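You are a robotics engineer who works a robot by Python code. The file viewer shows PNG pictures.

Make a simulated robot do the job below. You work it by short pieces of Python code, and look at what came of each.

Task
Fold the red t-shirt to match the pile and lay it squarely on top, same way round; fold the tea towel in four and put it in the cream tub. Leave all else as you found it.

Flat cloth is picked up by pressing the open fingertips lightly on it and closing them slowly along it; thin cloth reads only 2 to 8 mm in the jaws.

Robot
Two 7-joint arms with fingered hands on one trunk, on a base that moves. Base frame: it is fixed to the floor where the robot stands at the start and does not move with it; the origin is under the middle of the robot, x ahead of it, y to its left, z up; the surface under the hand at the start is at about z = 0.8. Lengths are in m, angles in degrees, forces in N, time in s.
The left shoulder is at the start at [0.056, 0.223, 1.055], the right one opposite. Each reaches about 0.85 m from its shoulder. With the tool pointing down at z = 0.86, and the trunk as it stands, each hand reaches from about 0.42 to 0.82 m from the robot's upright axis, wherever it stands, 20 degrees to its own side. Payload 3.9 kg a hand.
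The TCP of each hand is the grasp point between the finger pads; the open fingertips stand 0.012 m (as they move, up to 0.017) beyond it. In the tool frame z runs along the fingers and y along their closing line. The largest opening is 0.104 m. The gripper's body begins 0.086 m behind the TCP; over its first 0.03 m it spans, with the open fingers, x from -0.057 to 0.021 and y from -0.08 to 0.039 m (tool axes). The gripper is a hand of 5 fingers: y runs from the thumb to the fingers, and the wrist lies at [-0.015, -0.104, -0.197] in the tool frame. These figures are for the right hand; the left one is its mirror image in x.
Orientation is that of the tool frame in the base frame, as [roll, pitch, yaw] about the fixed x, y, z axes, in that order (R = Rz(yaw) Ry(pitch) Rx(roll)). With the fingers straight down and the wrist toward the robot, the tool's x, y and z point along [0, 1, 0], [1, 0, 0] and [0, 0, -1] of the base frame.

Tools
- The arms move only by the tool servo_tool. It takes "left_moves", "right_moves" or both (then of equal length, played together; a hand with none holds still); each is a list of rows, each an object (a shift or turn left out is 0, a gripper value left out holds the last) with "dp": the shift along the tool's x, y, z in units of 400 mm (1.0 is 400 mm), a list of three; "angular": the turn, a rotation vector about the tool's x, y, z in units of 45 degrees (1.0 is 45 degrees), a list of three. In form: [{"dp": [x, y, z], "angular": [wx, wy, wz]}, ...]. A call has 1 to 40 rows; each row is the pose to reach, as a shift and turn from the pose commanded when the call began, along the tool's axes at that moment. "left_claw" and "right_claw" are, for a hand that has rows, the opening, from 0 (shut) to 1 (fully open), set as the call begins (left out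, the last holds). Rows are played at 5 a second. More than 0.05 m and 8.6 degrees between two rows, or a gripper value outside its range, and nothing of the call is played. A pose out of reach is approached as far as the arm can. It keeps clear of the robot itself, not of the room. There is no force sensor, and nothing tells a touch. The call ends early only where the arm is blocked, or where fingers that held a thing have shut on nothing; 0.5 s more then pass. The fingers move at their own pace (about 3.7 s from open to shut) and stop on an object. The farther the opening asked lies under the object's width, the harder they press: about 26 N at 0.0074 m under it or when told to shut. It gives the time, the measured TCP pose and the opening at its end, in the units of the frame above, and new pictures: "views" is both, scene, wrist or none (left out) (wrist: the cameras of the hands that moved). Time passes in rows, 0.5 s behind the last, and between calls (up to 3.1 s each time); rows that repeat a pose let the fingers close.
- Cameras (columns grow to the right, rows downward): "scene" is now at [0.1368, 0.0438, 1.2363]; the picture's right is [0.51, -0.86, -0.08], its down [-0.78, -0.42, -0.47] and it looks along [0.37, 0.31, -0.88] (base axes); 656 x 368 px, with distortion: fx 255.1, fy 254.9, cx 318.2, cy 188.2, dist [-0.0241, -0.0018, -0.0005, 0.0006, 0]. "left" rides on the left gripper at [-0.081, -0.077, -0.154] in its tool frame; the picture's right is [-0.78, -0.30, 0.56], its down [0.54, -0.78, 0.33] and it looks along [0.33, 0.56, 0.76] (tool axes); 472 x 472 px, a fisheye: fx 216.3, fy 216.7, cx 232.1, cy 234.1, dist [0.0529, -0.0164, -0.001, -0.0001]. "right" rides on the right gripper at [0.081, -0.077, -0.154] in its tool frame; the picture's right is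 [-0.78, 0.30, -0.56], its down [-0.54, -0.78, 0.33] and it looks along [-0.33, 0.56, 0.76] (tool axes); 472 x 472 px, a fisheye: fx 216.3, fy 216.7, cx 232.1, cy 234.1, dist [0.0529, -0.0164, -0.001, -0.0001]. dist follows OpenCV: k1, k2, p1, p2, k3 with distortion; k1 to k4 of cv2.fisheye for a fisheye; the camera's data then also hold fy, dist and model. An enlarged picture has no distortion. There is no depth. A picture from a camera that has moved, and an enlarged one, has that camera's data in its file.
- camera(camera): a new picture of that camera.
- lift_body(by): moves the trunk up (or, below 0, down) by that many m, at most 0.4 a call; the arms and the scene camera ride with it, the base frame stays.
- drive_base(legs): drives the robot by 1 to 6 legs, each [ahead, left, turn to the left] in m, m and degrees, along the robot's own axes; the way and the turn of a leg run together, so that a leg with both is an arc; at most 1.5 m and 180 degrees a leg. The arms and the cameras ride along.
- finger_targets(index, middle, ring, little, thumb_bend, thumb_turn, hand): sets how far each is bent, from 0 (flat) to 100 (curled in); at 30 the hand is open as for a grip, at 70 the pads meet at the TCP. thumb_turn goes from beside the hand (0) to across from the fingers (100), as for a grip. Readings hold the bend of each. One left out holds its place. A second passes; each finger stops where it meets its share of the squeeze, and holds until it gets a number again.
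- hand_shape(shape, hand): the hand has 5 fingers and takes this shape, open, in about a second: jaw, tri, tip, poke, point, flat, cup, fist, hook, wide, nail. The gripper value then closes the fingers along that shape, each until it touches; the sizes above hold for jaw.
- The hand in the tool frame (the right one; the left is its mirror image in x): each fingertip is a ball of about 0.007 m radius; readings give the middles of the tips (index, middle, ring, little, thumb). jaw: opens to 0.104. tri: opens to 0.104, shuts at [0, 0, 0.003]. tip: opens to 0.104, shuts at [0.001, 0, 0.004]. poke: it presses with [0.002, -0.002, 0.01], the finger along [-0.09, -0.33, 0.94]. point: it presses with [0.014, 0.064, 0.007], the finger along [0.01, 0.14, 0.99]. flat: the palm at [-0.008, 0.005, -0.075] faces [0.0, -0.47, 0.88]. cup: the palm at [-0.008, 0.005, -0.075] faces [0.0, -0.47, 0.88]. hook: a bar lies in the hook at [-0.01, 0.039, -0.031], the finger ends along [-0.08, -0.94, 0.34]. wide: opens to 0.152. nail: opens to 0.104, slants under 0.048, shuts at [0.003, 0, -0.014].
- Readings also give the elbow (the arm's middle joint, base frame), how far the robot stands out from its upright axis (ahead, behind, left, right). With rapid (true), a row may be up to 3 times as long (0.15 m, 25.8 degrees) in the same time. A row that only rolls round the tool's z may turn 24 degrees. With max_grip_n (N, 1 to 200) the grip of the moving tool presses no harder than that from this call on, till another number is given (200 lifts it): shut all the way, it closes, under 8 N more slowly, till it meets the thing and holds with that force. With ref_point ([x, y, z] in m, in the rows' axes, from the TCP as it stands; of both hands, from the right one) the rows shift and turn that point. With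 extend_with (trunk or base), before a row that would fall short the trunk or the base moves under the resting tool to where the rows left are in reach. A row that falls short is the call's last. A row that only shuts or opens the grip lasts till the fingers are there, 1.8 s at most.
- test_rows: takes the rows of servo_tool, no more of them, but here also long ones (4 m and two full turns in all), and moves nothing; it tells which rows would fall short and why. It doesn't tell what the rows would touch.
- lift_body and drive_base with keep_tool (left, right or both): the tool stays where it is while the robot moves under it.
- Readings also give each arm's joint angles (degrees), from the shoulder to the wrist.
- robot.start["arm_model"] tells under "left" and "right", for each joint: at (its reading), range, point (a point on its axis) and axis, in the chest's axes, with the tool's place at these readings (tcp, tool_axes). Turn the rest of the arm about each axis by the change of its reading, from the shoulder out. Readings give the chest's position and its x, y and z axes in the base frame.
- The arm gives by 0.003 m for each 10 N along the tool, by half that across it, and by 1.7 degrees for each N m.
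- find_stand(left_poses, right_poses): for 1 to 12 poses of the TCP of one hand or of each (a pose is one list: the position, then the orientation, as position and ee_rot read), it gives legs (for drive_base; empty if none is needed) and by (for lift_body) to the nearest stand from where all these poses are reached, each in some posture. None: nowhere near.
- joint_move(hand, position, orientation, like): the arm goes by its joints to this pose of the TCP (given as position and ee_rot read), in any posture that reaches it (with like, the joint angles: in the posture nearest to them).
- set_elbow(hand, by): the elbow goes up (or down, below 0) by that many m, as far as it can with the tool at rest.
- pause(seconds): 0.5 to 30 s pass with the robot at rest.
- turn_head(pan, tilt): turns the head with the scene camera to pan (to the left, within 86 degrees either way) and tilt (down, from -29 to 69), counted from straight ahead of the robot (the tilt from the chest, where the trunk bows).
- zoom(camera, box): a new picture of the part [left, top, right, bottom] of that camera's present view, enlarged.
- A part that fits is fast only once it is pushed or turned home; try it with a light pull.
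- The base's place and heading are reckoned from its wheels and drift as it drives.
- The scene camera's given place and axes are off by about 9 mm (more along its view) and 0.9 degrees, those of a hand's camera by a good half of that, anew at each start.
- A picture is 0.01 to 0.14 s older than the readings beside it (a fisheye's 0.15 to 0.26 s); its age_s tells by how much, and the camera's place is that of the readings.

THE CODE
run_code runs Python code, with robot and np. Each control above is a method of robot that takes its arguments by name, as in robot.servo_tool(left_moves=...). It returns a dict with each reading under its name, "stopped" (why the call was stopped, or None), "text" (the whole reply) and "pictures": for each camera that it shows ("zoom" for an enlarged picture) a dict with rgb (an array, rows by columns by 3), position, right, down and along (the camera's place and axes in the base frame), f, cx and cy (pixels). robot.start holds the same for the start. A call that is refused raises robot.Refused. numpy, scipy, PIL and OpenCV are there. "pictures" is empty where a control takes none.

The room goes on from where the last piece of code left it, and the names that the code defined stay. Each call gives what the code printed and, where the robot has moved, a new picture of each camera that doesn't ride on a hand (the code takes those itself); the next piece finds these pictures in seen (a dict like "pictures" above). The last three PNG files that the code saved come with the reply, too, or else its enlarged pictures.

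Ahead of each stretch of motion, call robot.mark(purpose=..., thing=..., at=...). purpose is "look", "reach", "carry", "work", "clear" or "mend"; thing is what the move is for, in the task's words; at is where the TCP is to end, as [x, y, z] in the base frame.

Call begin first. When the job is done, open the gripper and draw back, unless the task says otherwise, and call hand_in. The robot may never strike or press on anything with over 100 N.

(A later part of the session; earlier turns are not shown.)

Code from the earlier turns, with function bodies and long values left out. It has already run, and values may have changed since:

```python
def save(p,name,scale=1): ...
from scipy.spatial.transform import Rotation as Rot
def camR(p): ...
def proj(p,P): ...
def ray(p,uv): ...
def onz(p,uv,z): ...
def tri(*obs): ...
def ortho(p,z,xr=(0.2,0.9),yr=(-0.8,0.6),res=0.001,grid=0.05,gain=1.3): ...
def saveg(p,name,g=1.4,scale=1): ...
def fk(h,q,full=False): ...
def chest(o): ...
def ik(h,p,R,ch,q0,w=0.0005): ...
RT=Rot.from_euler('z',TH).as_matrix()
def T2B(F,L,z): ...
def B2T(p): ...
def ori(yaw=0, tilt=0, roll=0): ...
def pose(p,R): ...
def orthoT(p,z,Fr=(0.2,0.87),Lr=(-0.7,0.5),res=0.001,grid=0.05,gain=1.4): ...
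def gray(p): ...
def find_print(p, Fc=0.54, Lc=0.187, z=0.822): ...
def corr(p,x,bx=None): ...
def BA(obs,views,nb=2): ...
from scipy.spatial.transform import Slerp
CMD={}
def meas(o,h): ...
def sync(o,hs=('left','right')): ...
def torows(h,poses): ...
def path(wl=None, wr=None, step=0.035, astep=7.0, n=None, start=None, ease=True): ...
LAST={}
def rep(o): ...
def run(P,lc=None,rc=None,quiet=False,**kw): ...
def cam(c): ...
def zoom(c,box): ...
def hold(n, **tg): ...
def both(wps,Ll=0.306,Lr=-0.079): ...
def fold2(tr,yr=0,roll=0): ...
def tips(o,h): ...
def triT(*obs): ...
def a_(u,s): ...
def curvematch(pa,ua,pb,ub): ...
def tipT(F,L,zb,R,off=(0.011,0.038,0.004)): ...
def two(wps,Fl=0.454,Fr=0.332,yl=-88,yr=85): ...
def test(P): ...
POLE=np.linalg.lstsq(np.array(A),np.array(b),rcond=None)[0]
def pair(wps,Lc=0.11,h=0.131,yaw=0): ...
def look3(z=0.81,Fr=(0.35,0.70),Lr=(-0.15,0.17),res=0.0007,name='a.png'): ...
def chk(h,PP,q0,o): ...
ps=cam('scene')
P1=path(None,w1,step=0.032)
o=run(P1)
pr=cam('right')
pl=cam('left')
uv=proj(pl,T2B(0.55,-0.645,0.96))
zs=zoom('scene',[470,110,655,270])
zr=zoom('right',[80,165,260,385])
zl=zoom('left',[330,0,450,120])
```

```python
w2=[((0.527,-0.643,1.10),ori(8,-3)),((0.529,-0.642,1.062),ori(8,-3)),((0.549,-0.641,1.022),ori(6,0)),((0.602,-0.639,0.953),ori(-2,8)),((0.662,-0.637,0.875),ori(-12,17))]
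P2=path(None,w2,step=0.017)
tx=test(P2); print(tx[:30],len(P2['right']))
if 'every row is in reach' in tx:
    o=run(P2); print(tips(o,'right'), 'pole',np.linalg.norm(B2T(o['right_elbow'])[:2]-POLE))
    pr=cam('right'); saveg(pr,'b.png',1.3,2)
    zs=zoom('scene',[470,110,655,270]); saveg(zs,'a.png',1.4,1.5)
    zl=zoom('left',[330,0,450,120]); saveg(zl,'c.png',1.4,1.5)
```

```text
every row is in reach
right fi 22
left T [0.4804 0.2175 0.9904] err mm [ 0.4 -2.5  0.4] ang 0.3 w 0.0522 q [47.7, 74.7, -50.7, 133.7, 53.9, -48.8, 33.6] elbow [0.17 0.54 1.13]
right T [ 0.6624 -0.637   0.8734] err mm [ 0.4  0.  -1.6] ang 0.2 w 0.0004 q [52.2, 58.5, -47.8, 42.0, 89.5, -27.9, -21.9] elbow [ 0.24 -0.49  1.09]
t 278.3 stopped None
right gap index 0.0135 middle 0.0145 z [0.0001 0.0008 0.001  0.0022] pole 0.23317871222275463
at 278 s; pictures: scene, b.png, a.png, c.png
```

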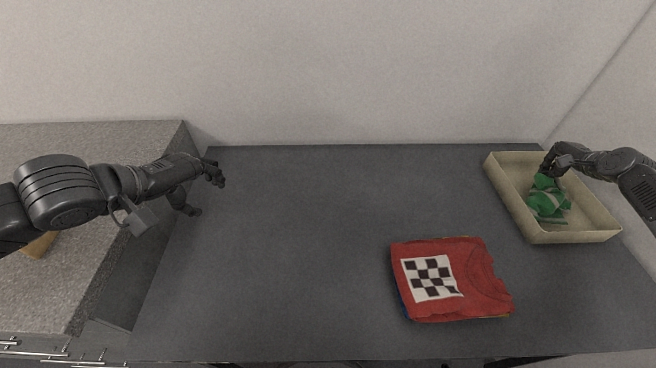

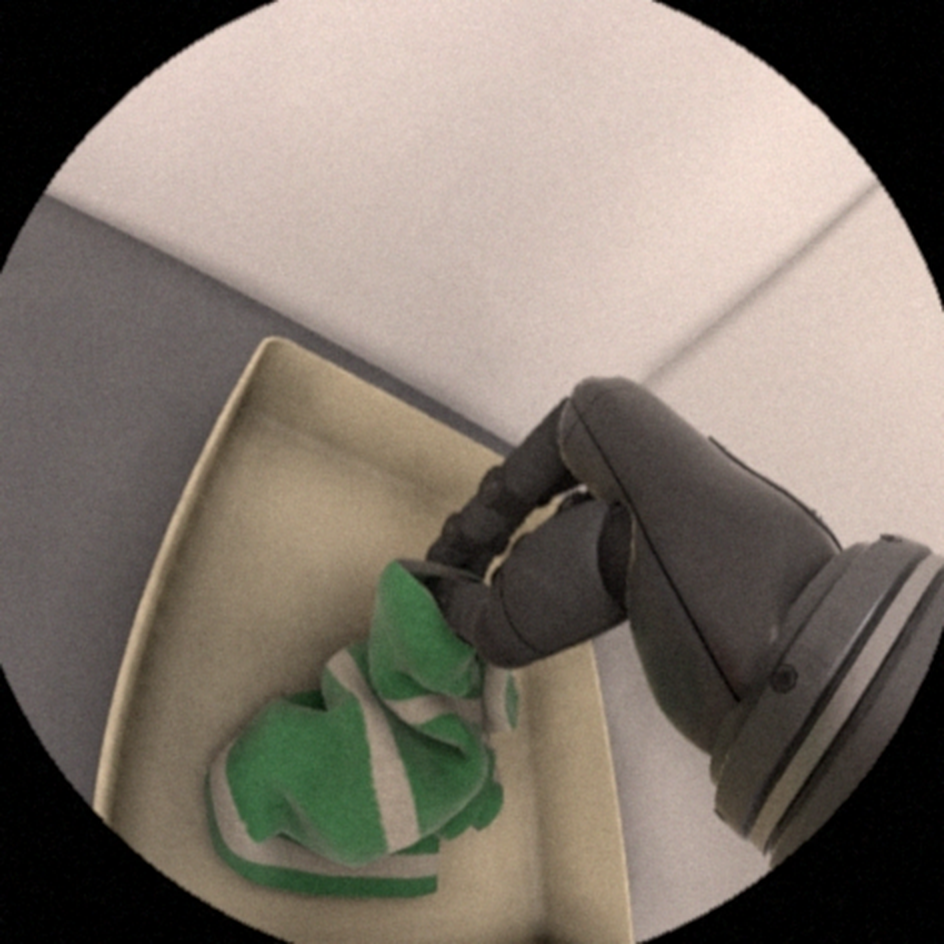

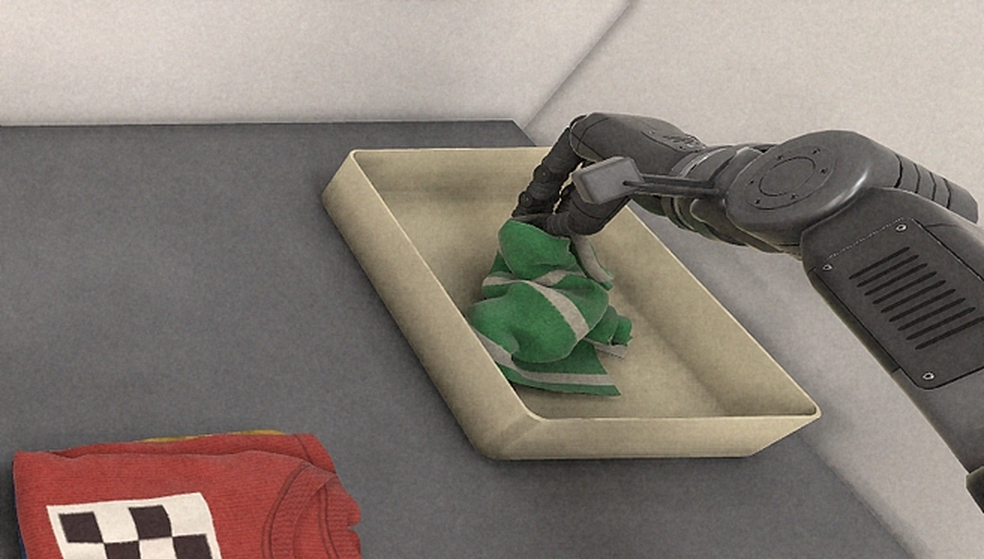

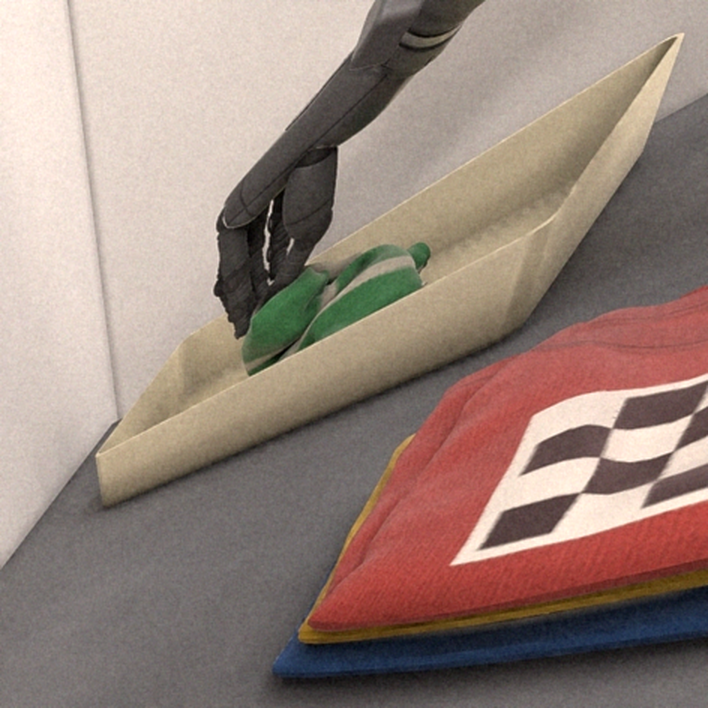

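```python
w=[((0.66,-0.637,0.95),ori(-14,17)),((0.675,-0.636,1.03),ori(-18,17)),((0.70,-0.632,1.085),ori(-20,18))]
P=path(None,w,step=0.022)
tx=test(P); print(tx[:300],len(P['right']))
if 'every row is in reach' in tx:
    robot.mark(purpose='mend',thing='tea towel: lift it and lay it flat in the tub anew',at=list(T2B(0.70,-0.632,1.085)))
    o=run(P); print(tips(o,'right'), 'pole',np.linalg.norm(B2T(o['right_elbow'])[:2]-POLE))
    robot.pause(seconds=0.5)
    zr=zoom('right',[60,220,290,430]); saveg(zr,'b.png',1.2,1.5)
    zs=zoom('scene',[470,60,655,250]); saveg(zs,'a.png',1.4,1.5)
    zl=zoom('left',[300,0,430,120]); saveg(zl,'c.png',1.4,1.5)
```

```text
every row is in reach
right fingertips at the last pose, as now bent (base frame): [[0.789, -0.502, 1.081], [0.788, -0.516, 1.081], [0.789, -0.535, 1.082], [0.785, -0.55, 1.096], [0.777, -0.505, 1.076]] 13
left T [0.4806 0.2174 0.9903] err mm [ 0.6 -2.6  0.3] ang 0.3 w 0.0522 q [47.6, 74.7, -50.8, 133.7, 53.8, -48.7, 33.6] elbow [0.17 0.54 1.13]
right T [ 0.6997 -0.6324  1.0837] err mm [-0.3 -0.4 -1.3] ang 0.2 w 0.0004 q [79.5, 58.7, -52.2, 47.1, 62.8, -50.4, 3.7] elbow [ 0.27 -0.49  1.17]
t 281.4 stopped None
right gap index 0.0135 middle 0.0145 z [0.0001 0.0008 0.001  0.0022] pole 0.26257570930305785
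at 283 s; pictures: scene, b.png, a.png, c.png
```

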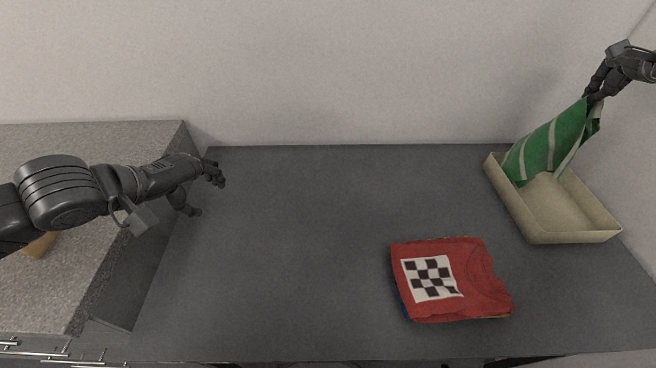

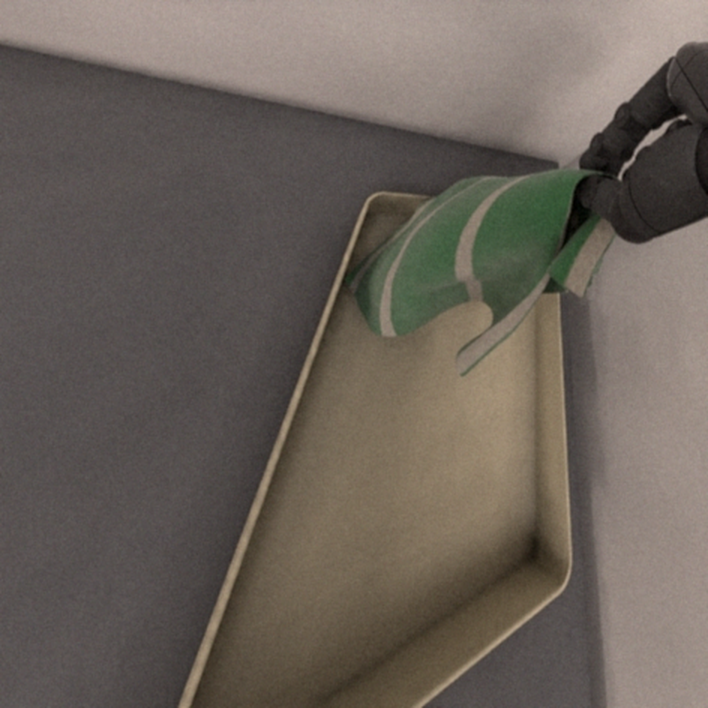

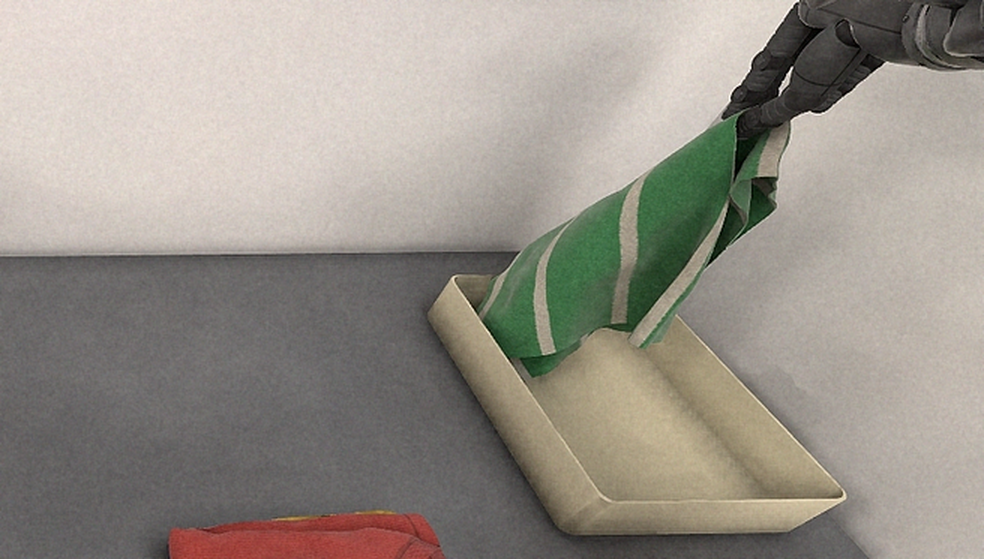

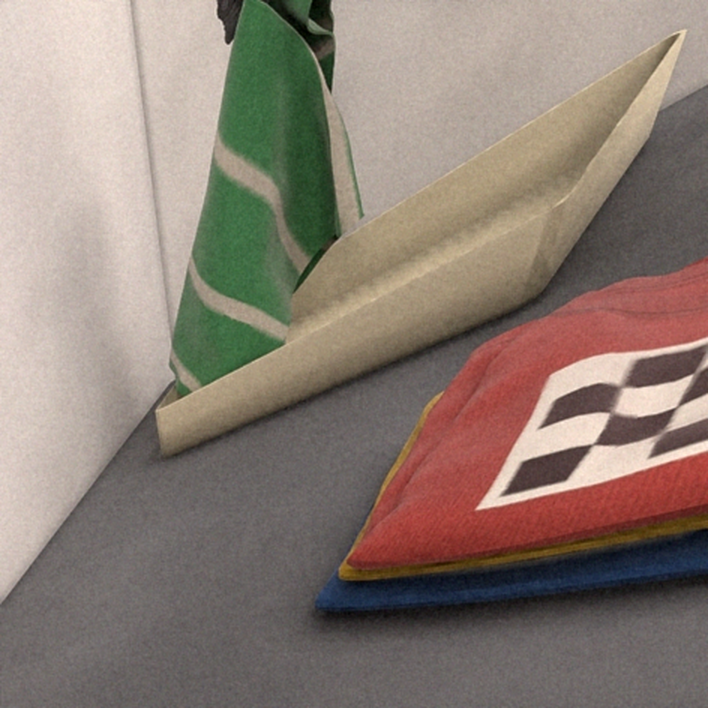

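```python
print('B corner',triT((zs,a_((638,346),1.5)),(zr,a_((461,372),1.5))))
print('s3 side edge',triT((zs,a_((619,324),1.5)),(zr,a_((480,303),1.5))))
print('s2 side edge',triT((zs,a_((546,354),1.5)),(zr,a_((388,336),1.5))))
print('A corner',triT((zs,a_((770,178),1.5)),(zr,a_((578,294),1.5))))
w=[((0.665,-0.62,1.16),ori(-20,18)),((0.64,-0.53,1.205),ori(-20,20)),((0.62,-0.25,1.20),ori(-20,24)),((0.61,-0.02,1.16),ori(-20,28))]
P=path(None,w,step=0.035)
tx=test(P); print(tx[:300],len(P['right']))
q=chk('right',P['right'][::3]+[P['right'][-1]],LAST['o']['right_joint angles'],LAST['o'])
ps=cam('scene'); orthoT(ps,0.85,Fr=(0.2,0.87),Lr=(-0.8,0.1),res=0.0008).save('a.png')
```

```text
B corner (array([ 0.606, -0.624,  0.898]), array([0., 0.]))
s3 side edge (array([ 0.65 , -0.641,  0.884]), array([0.0021, 0.0021]))
s2 side edge (array([ 0.637, -0.577,  0.857]), array([0.0026, 0.0026]))
A corner (array([ 0.63 , -0.624,  1.063]), array([0.0006, 0.0006]))
every row is in reach
right fingertips at the last pose, as now bent (base frame): [[0.6, 0.086, 1.156], [0.598, 0.072, 1.156], [0.599, 0.054, 1.158], [0.593, 0.038, 1.171], [0.588, 0.083, 1.148]] 25
[ 0.693 -0.632  1.101] [ 79.  59. -49.  50.  60. -54.   5.] 0.0 0.0 elbow [ 0.26 -0.49  1.17] pole 0.26
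[ 0.659 -0.611  1.172] [ 89.  66. -57.  62.  62. -62.  12.] 0.0 0.0 elbow [ 0.23 -0.51  1.2 ] pole 0.22
[ 0.639 -0.524  1.205] [ 95.  70. -65.  83.  58. -69.  31.] 0.0 0.0 elbow [ 0.21 -0.52  1.21] pole 0.2
[ 0.631 -0.438  1.204] [ 99.  68. -72.  97.  53. -75.  47.] 0.0 0.0 elbow [ 0.22 -0.52  1.22] pole 0.21
[ 0.625 -0.347  1.203] [106.  62. -81. 106.  50. -82.  62.] 0.0 0.0 elbow [ 0.25 -0.5   1.24] pole 0.24
[ 0.62  -0.256  1.2  ] [113.  51. -91. 110.  49. -88.  77.] 0.0 0.0 elbow [ 0.29 -0.46  1.28] pole 0.29
[ 0.616 -0.168  1.192] [119.  37. -99. 110.  51. -91.  91.] 0.0 0.0 elbow [ 0.33 -0.4   1.32] pole 0.35
[ 0.612 -0.08   1.174] [ 122.   21. -105.  106.   54.  -93.  103.] 0.0 0.0 elbow [ 0.36 -0.32  1.35] pole 0.42
[ 0.61 -0.02  1.16] [ 121.   10. -107.  100.   55.  -94.  108.] 0.0 0.0 elbow [ 0.37 -0.26  1.35] pole 0.47
[ 0.61 -0.02  1.16] [ 121.   10. -107.  100.   55.  -94.  108.] 0.0 0.0 elbow [ 0.37 -0.26  1.35] pole 0.47
at 284 s; pictures: scene, a.png
```

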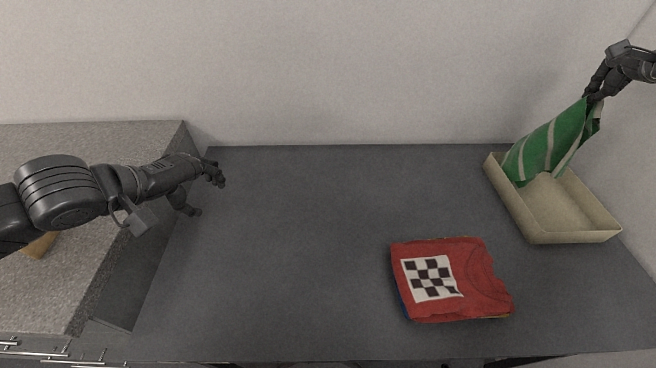

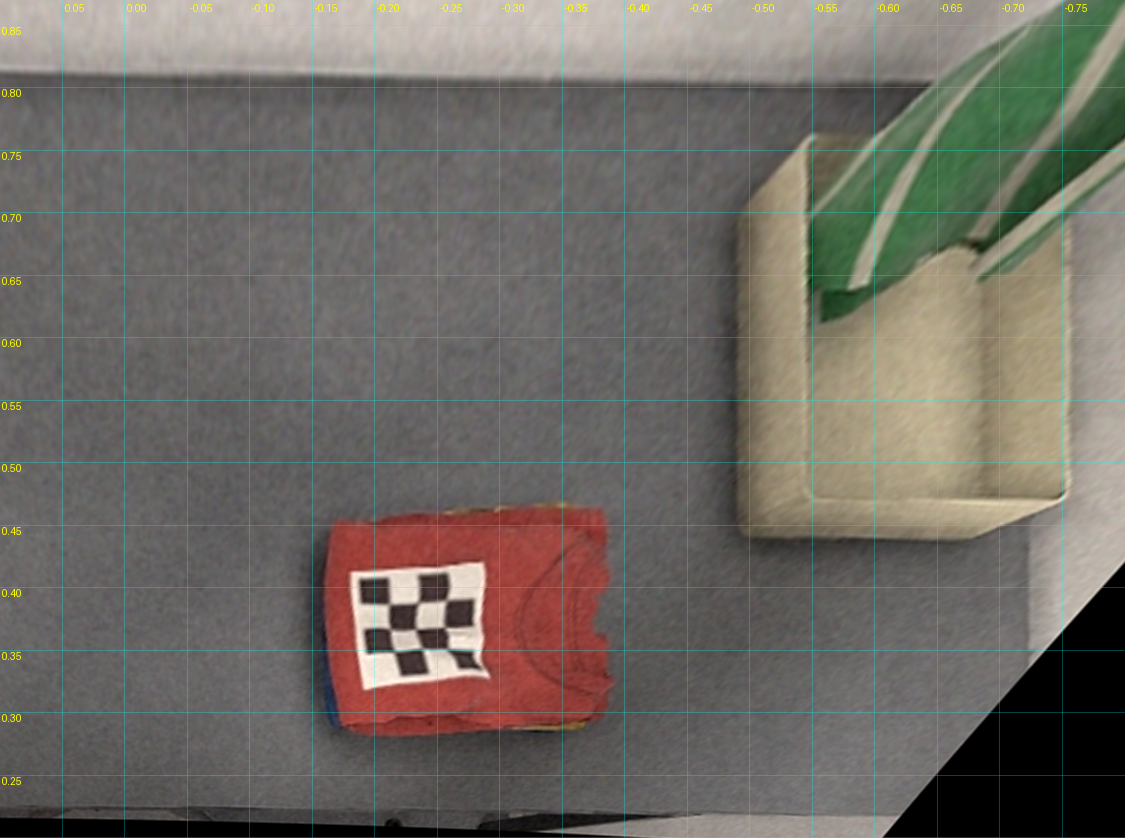

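```python
w=[((0.67,-0.62,1.16),ori(-20,18)),((0.645,-0.53,1.205),ori(-20,20)),((0.635,-0.25,1.20),ori(-20,23)),((0.625,0.0,1.155),ori(-20,26))]
P=path(None,w,step=0.033)
tx=test(P); print(tx[:30],len(P['right']))
if 'every row is in reach' in tx:
    robot.mark(purpose='mend',thing='tea towel: back to the middle, to spread it with both hands',at=list(T2B(0.625,0.0,1.155)))
    o=run(P); print(tips(o,'right'))
    robot.pause(seconds=1.0)
    zr=zoom('right',[60,220,290,430]); saveg(zr,'b.png',1.2,1.5)
    zs=zoom('scene',[230,60,420,260]); saveg(zs,'a.png',1.4,1.5)
    pl=cam('left'); saveg(pl,'c.png',1.3,2)
```

```text
every row is in reach
right fi 26
left T [0.4809 0.2192 0.9898] err mm [ 0.9 -0.8 -0.2] ang 0.2 w 0.0522 q [47.6, 74.5, -50.8, 133.7, 53.6, -48.8, 33.7] elbow [0.17 0.54 1.13]
right T [ 6.2480e-01 -8.0000e-04  1.1543e+00] err mm [-0.2 -0.8 -0.7] ang 0.4 w 0.0004 q [95.4, 9.2, -78.1, 94.4, 29.8, -109.7, 86.6] elbow [ 0.41 -0.25  1.22]
t 290.1 stopped None
right gap index 0.0135 middle 0.0145 z [0.0001 0.0008 0.001  0.0022]
at 292 s; pictures: scene, b.png, a.png, c.png
```

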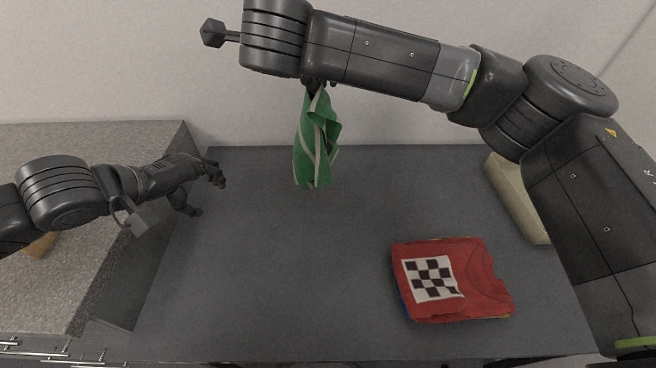

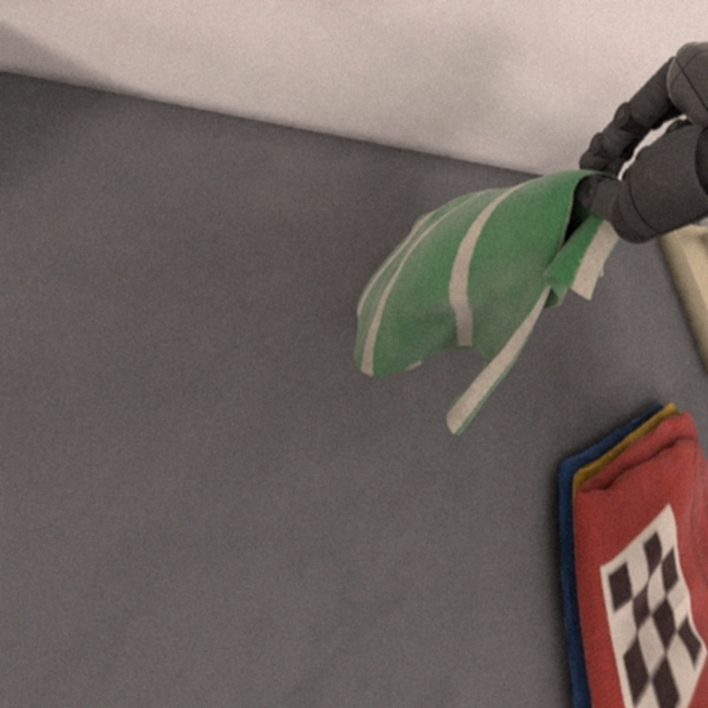

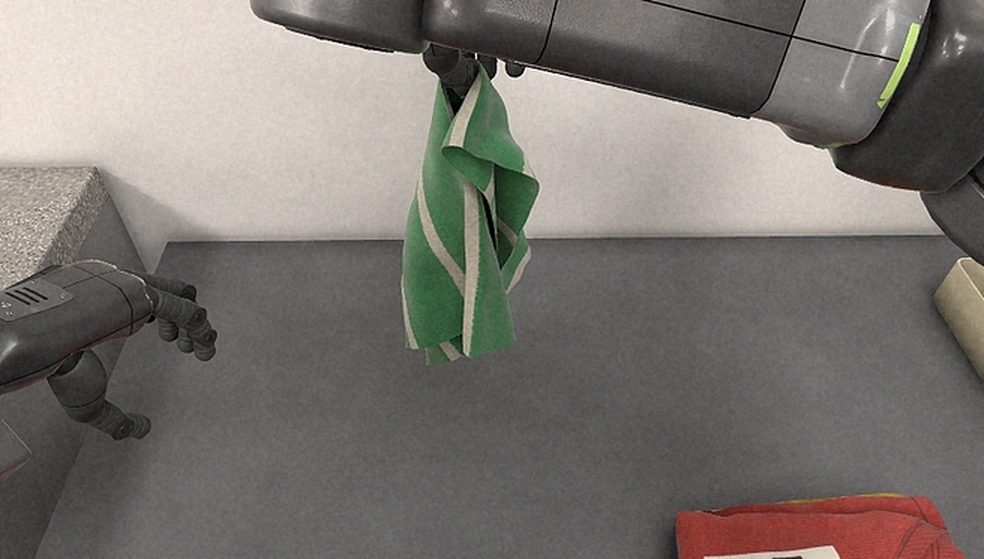

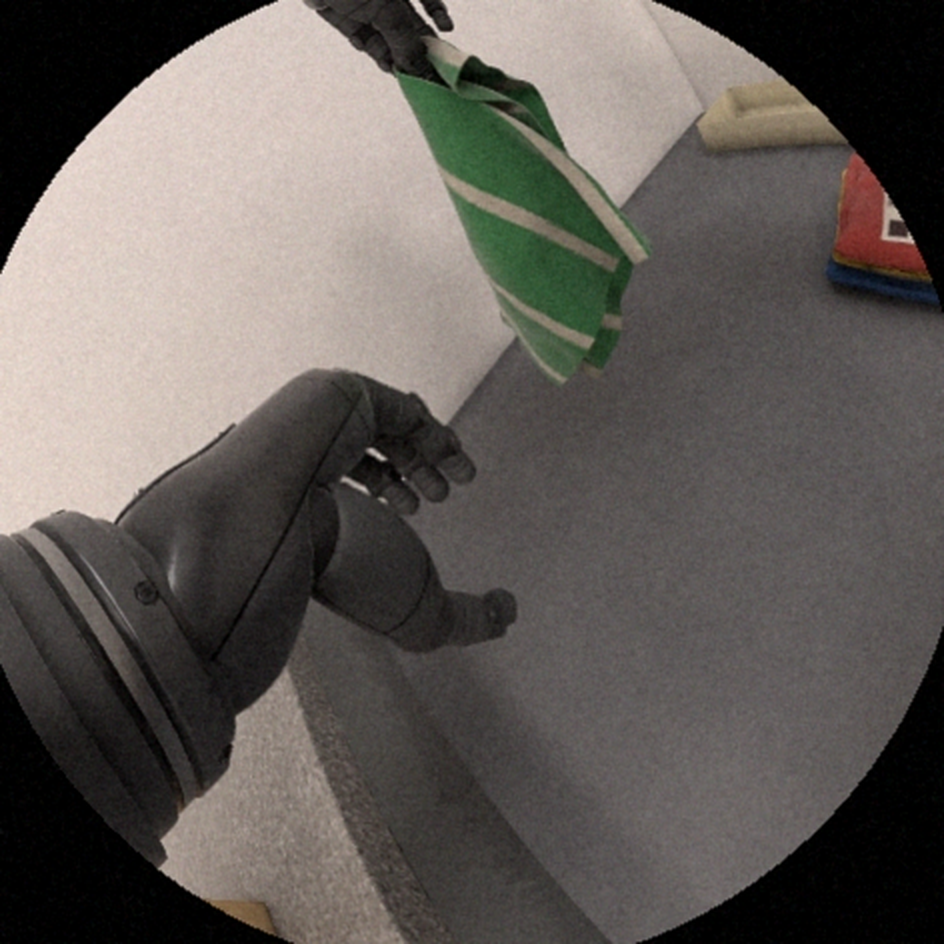

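```python
zl=zoom('left',[240,50,360,200]); saveg(zl,'c.png',1.4,1.5)
zs2=zoom('scene',[280,130,350,200]); saveg(zs2,'a.png',1.4,1.5)
zr2=zoom('right',[150,280,260,390]); saveg(zr2,'b.png',1.2,1.5)
print('B',triT((zs,a_((467,357),1.5)),(zr,a_((450,432),1.5)),(pl,a_((636,262),2))))
print('s2',triT((zs,a_((413,348),1.5)),(zr,a_((367,374),1.5)),(pl,a_((588,345),2))))
print('s3',triT((pl,a_((614,266),2)),(zr,a_((465,345),1.5))))
print('A',triT((zs,a_((446,148),1.5)),(zr,a_((578,294),1.5))))
```

```text
B (array([0.529, 0.009, 0.968]), array([0.0034, 0.0031, 0.0057]))
s2 (array([0.573, 0.055, 0.926]), array([0.0027, 0.0021, 0.002 ]))
s3 (array([ 0.573, -0.004,  0.952]), array([0.0004, 0.0004]))
A (array([0.556, 0.016, 1.134]), array([0.0005, 0.0005]))
at 292 s; pictures: c.png, a.png, b.png
```

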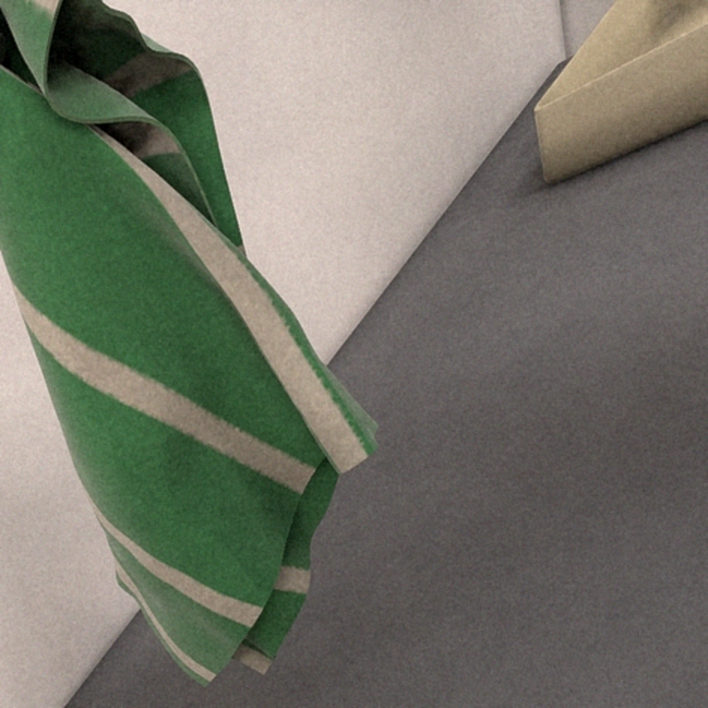

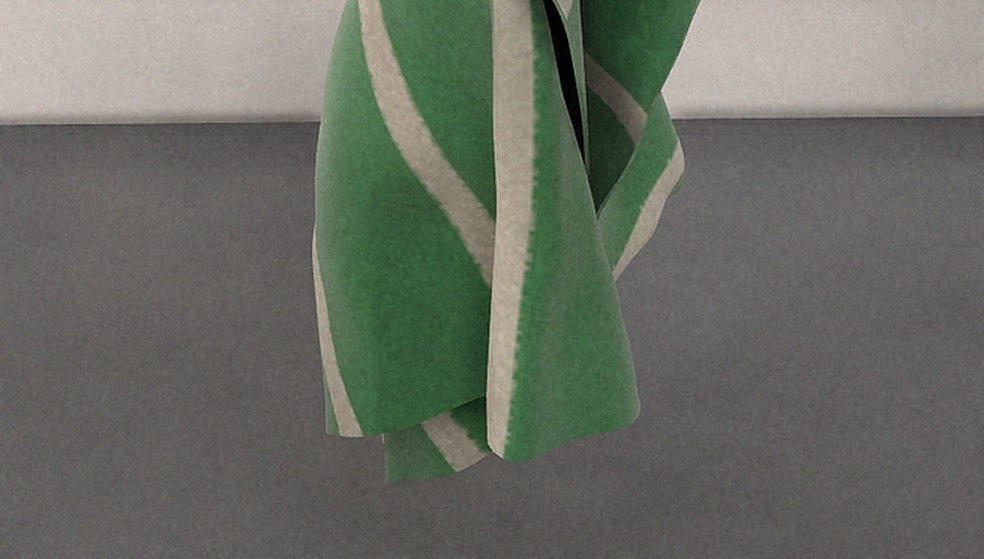

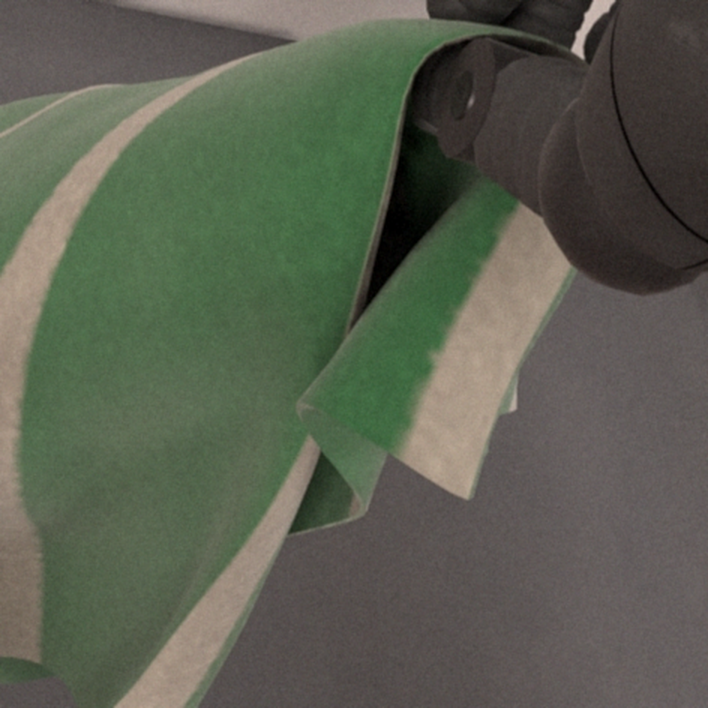

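```python
print('B',triT((zs2,a_((492,452),1.5)),(zl,a_((340,474),1.5))))
print('B stripe right',triT((zs2,a_((507,458),1.5)),(zl,a_((368,456),1.5))))
print('bend',triT((zs2,a_((637,415),1.5)),(zl,a_((377,428),1.5))))
# nose line: intersect stripe-left boundary of both views
def line_pt(p1,u1,p2,ua,ub):
    o2=np.array(p2['position']); n=np.cross(ray(p2,ua),ray(p2,ub)); o1=np.array(p1['position']); v=ray(p1,u1)
    return B2T(o1+v*((o2-o1)@n)/(v@n)).round(4)
for u in [(320,440),(285,395),(245,325),(205,262)]:
    print(line_pt(zl,a_(u,1.5),zs2,a_((487,420),1.5),a_((496,100),1.5)))
def frame(z,x):
    z=np.array(z,float);z/=np.linalg.norm(z);x=np.array(x,float);x-=z*(x@z);x/=np.linalg.norm(x)
    return RT@np.stack([x,np.cross(z,x),z],1)
ya=np.radians(-42); pi_=np.radians(13)
zt_=np.array([np.cos(ya)*np.cos(pi_),np.sin(ya)*np.cos(pi_),-np.sin(pi_)])
RG=frame(zt_,[-0.277,0.027,-0.96]); print(RT.T@RG)
G=np.array([0.554,-0.002,0.998]); Gp=G-0.05*zt_
P=path([(tuple(Gp-0.04*zt_+np.array([0,0.02,0])),RG),(tuple(Gp),RG)],None,step=0.03)
print(test(P)[:600],len(P['left']))
q=chk('left',P['left'][::3]+[P['left'][-1]],LAST['o']['left_joint angles'],LAST['o'])
```

```text
B (array([0.537, 0.008, 0.962]), array([0.0023, 0.0023]))
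B stripe right (array([0.528, 0.004, 0.966]), array([0.0001, 0.0001]))
bend (array([ 0.554, -0.034,  0.952]), array([0.0014, 0.0014]))
[0.5416 0.0085 0.9803]
[0.5493 0.0075 1.0015]
[0.5541 0.0063 1.0306]
[0.5598 0.0052 1.0549]
[[-0.2755189   0.63227472  0.72409807]
 [ 0.02556103  0.75780448 -0.65198083]
 [-0.96095576 -0.16112435 -0.22495105]]
left hand would fall short: row 14 (row 14: joint 4 at its end (1 is at the shoulder); short by 0.012 m and 6.0 degrees; another posture of the arm reaches the last pose; with extend_with the robot looks for a place from which the rows are in reach)
left fingertips at the last pose, as now bent (base frame): [[0.527, 0.141, 1.009], [0.523, 0.141, 0.992], [0.515, 0.143, 0.977], [0.502, 0.151, 0.966], [0.491, 0.084, 1.014]] 21
[0.48  0.22  0.992] [ 44.  75. -48. 134.  53. -47.  36.] 0.0 0.0 elbow [0.16 0.54 1.13] pole 1.12
[0.48  0.213 1.004] [ 31.  77. -37. 136.  44. -41.  58.] 0.0 0.0 elbow [0.14 0.55 1.13] pole 1.12
[0.481 0.196 1.011] [ 11.  66. -18. 139.  34. -47.  73.] 0.0 0.0 elbow [0.13 0.53 1.06] pole 1.1
[0.482 0.17  1.016] [  4.  47. -11. 142.  23. -57.  79.] 0.0 0.0 elbow [0.11 0.47 0.97] pole 1.03
[0.484 0.139 1.018] [  2.  31. -16. 144.   6. -63.  92.] 0.5 0.1 elbow [0.11 0.39 0.91] pole 0.96
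[0.487 0.102 1.018] [ -0.  15. -24. 143. -14. -66. 103.] 0.0 0.0 elbow [0.09 0.3  0.88] pole 0.87
[0.5   0.056 1.015] [  3.   6. -35. 136. -30. -68. 118.] 0.0 0.0 elbow [0.11 0.26 0.87] pole 0.82
[0.518 0.031 1.009] [  7.   5. -38. 131. -32. -68. 121.] 0.0 0.0 elbow [0.13 0.24 0.87] pole 0.82
at 292 s; pictures: scene
```

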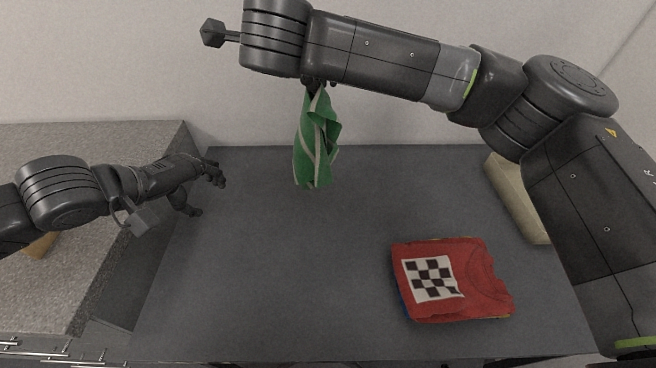

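```python
ya=np.radians(-55); pi_=np.radians(15)
zt_=np.array([np.cos(ya)*np.cos(pi_),np.sin(ya)*np.cos(pi_),-np.sin(pi_)])
RG=frame(zt_,[-0.277,0.027,-0.96]); print(RT.T@RG)
G=np.array([0.552,-0.009,0.997]); Gp=G-0.055*zt_
Rm=Slerp([0,1],Rot.from_matrix([CMD['left'][1],RG]))([0.6]).as_matrix()[0]
P=path([((0.53,0.15,1.005),Rm),(tuple(G-0.085*zt_+np.array([0.005,0.01,0])),RG),(tuple(Gp),RG)],None,step=0.03)
print(test(P)[:600],len(P['left']))
q=chk('left',P['left'][::3]+[P['left'][-1]],LAST['o']['left_joint angles'],LAST['o'])
ps=cam('scene'); print([B2T(onz(ps,u,0.913)).round(3) for u in [(78,335),(0,334),(183,121)]])
```

```text
[[-0.31881276  0.76902968  0.55403229]
 [ 0.08553626  0.60549371 -0.79124012]
 [-0.9439502  -0.20486759 -0.25881905]]
every row is in reach
left fingertips at the last pose, as now bent (base frame): [[0.535, 0.14, 1.009], [0.53, 0.141, 0.993], [0.522, 0.145, 0.978], [0.511, 0.155, 0.967], [0.488, 0.092, 1.017]] 19
[0.485 0.218 0.991] [ 45.  74. -49. 133.  54. -47.  36.] 0.0 0.0 elbow [0.16 0.54 1.13] pole 1.12
[0.509 0.201 0.995] [ 41.  70. -45. 129.  49. -44.  52.] 0.0 0.0 elbow [0.17 0.53 1.11] pole 1.11
[0.524 0.178 0.999] [ 30.  62. -34. 128.  42. -46.  68.] 0.0 0.0 elbow [0.18 0.51 1.06] pole 1.09
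[0.53  0.152 1.005] [ 19.  48. -22. 130.  33. -54.  79.] 0.0 0.0 elbow [0.17 0.47 0.99] pole 1.04
[0.522 0.121 1.012] [ 11.  30. -17. 134.  20. -62.  89.] 0.0 0.0 elbow [0.15 0.39 0.92] pole 0.96
[0.51  0.08  1.019] [  7.  16. -22. 137.   3. -66. 104.] 0.0 0.0 elbow [0.13 0.32 0.88] pole 0.89
[0.522 0.035 1.011] [ 10.  11. -30. 132.  -8. -66. 111.] 0.0 0.0 elbow [0.15 0.28 0.88] pole 0.86
[0.522 0.035 1.011] [ 10.  11. -30. 132.  -8. -66. 111.] 0.0 0.0 elbow [0.15 0.28 0.88] pole 0.86
[array([0.255, 0.41 , 0.913]), array([0.253, 0.553, 0.913]), array([0.865, 0.429, 0.913])]
at 292 s; pictures: scene
```

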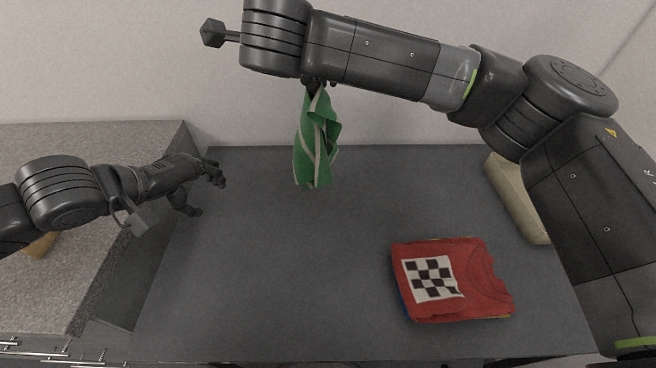

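```python
robot.mark(purpose='reach',thing='tea towel: free corner of the folded edge',at=list(T2B(*G)))
o=run(P,lc=0.35); print(o['left_fingertips'])
pl=cam('left'); saveg(pl,'c.png',1.3,2)
zs2=zoom('scene',[260,120,360,210]); saveg(zs2,'a.png',1.4,1.5)
zr2=zoom('right',[100,270,260,410]); saveg(zr2,'b.png',1.2,1.5)
```

```text
left T [0.5222 0.0333 1.011 ] err mm [ 0.6 -1.2 -0.2] ang 0.1 w 0.0367 q [17.2, 20.4, -39.0, 132.5, -8.8, -68.8, 124.4] elbow [0.18 0.33 0.9 ]
right T [ 0.625  -0.0015  1.1542] err mm [ 0.  -1.5 -0.8] ang 0.4 w 0.0004 q [95.5, 9.1, -78.1, 94.3, 29.9, -109.8, 86.5] elbow [ 0.41 -0.25  1.22]
t 296.7 stopped None
[[-0.0058, 0.0248, 0.0044], [0.0107, 0.0252, 0.0041], [0.0272, 0.0262, 0.0003], [0.0431, 0.028, -0.0117], [0.0003, -0.0261, 0.0028]]
at 297 s; pictures: scene, c.png, a.png, b.png
```

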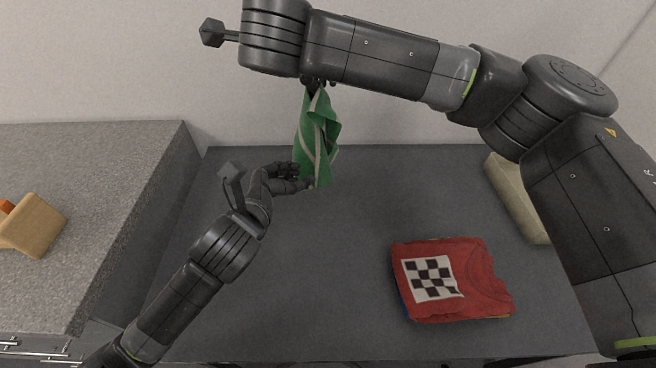

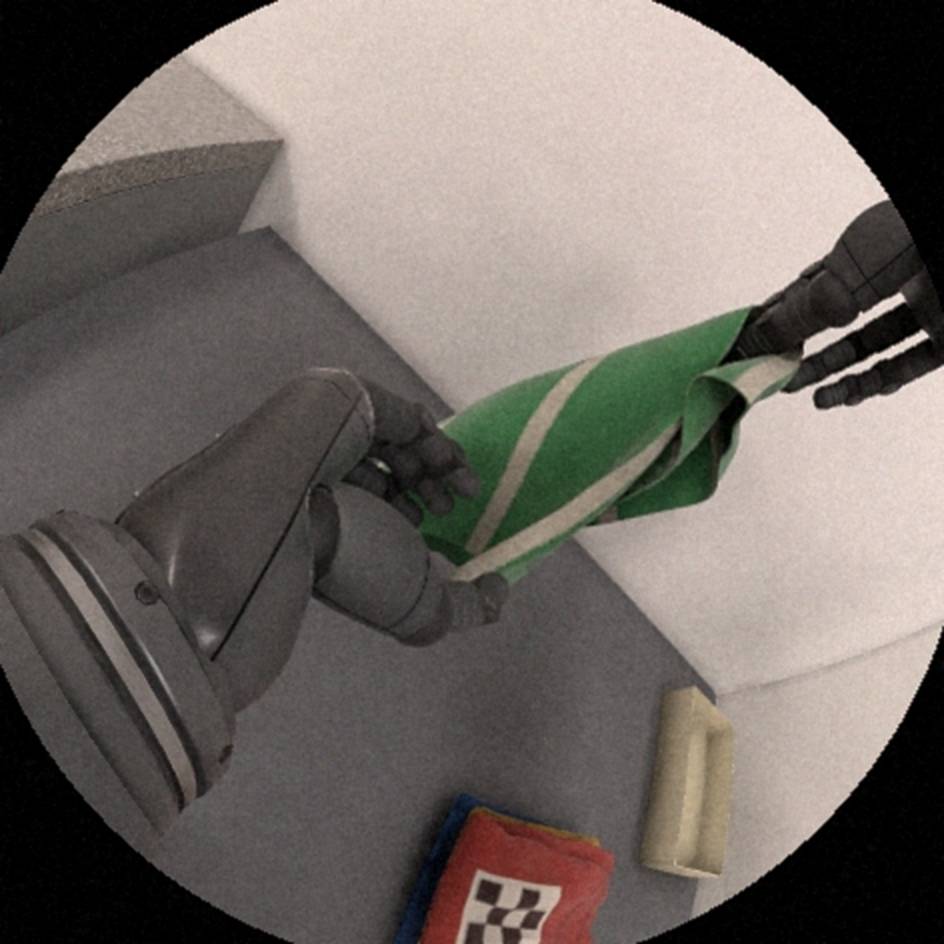

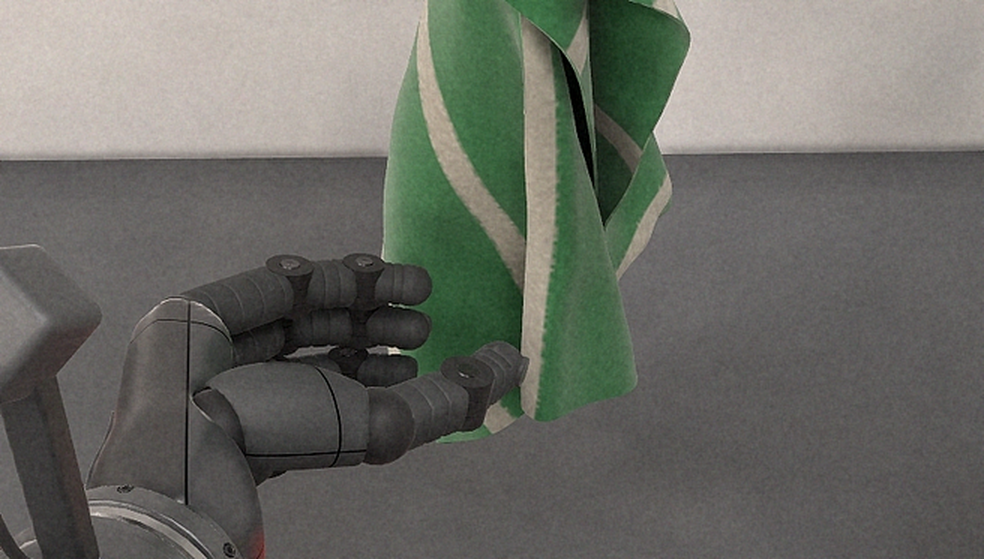

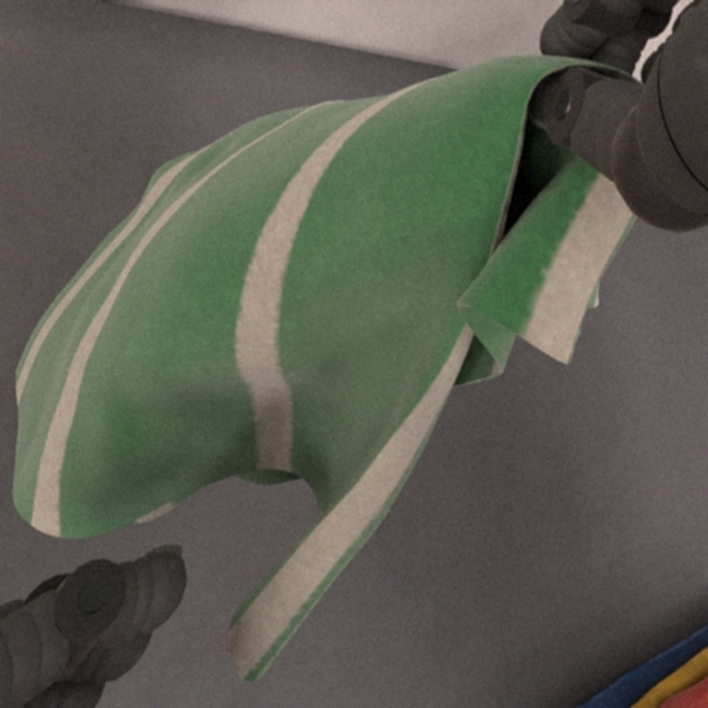

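```python
P=path([(tuple(G),RG)],None,step=0.016)
o=run(P,quiet=True)
o=run(hold(6,left=None),lc=0.0); print(tips(o,'left'),o['left_fingertips'])
zl=zoom('left',[170,170,400,350]); saveg(zl,'c.png',1.4,1.5)
zs2=zoom('scene',[260,120,360,210]); saveg(zs2,'a.png',1.4,1.5)
zr2=zoom('right',[100,270,260,410]); saveg(zr2,'b.png',1.2,1.5)
```

```text
left T [ 0.5527 -0.0098  0.9966] err mm [ 0.7 -0.8 -0.4] ang 0.2 w 0.0 q [21.0, 13.3, -42.5, 122.5, -12.9, -66.2, 125.0] elbow [0.2  0.29 0.9 ]
right T [ 0.6252 -0.0017  1.1541] err mm [ 0.2 -1.7 -0.9] ang 0.4 w 0.0004 q [95.5, 9.0, -78.1, 94.3, 29.9, -109.8, 86.5] elbow [ 0.41 -0.25  1.22]
t 301.7 stopped None
left gap index 0.0137 middle 0.0132 z [0.0052 0.0044 0.0001 0.0029] [[-0.0054, 0.0037, 0.0052], [0.0105, 0.0032, 0.0044], [0.0287, 0.0001, 0.0001], [0.0428, 0.0025, -0.011], [0.0003, -0.01, 0.0029]]
at 302 s; pictures: scene, c.png, a.png, b.png
```

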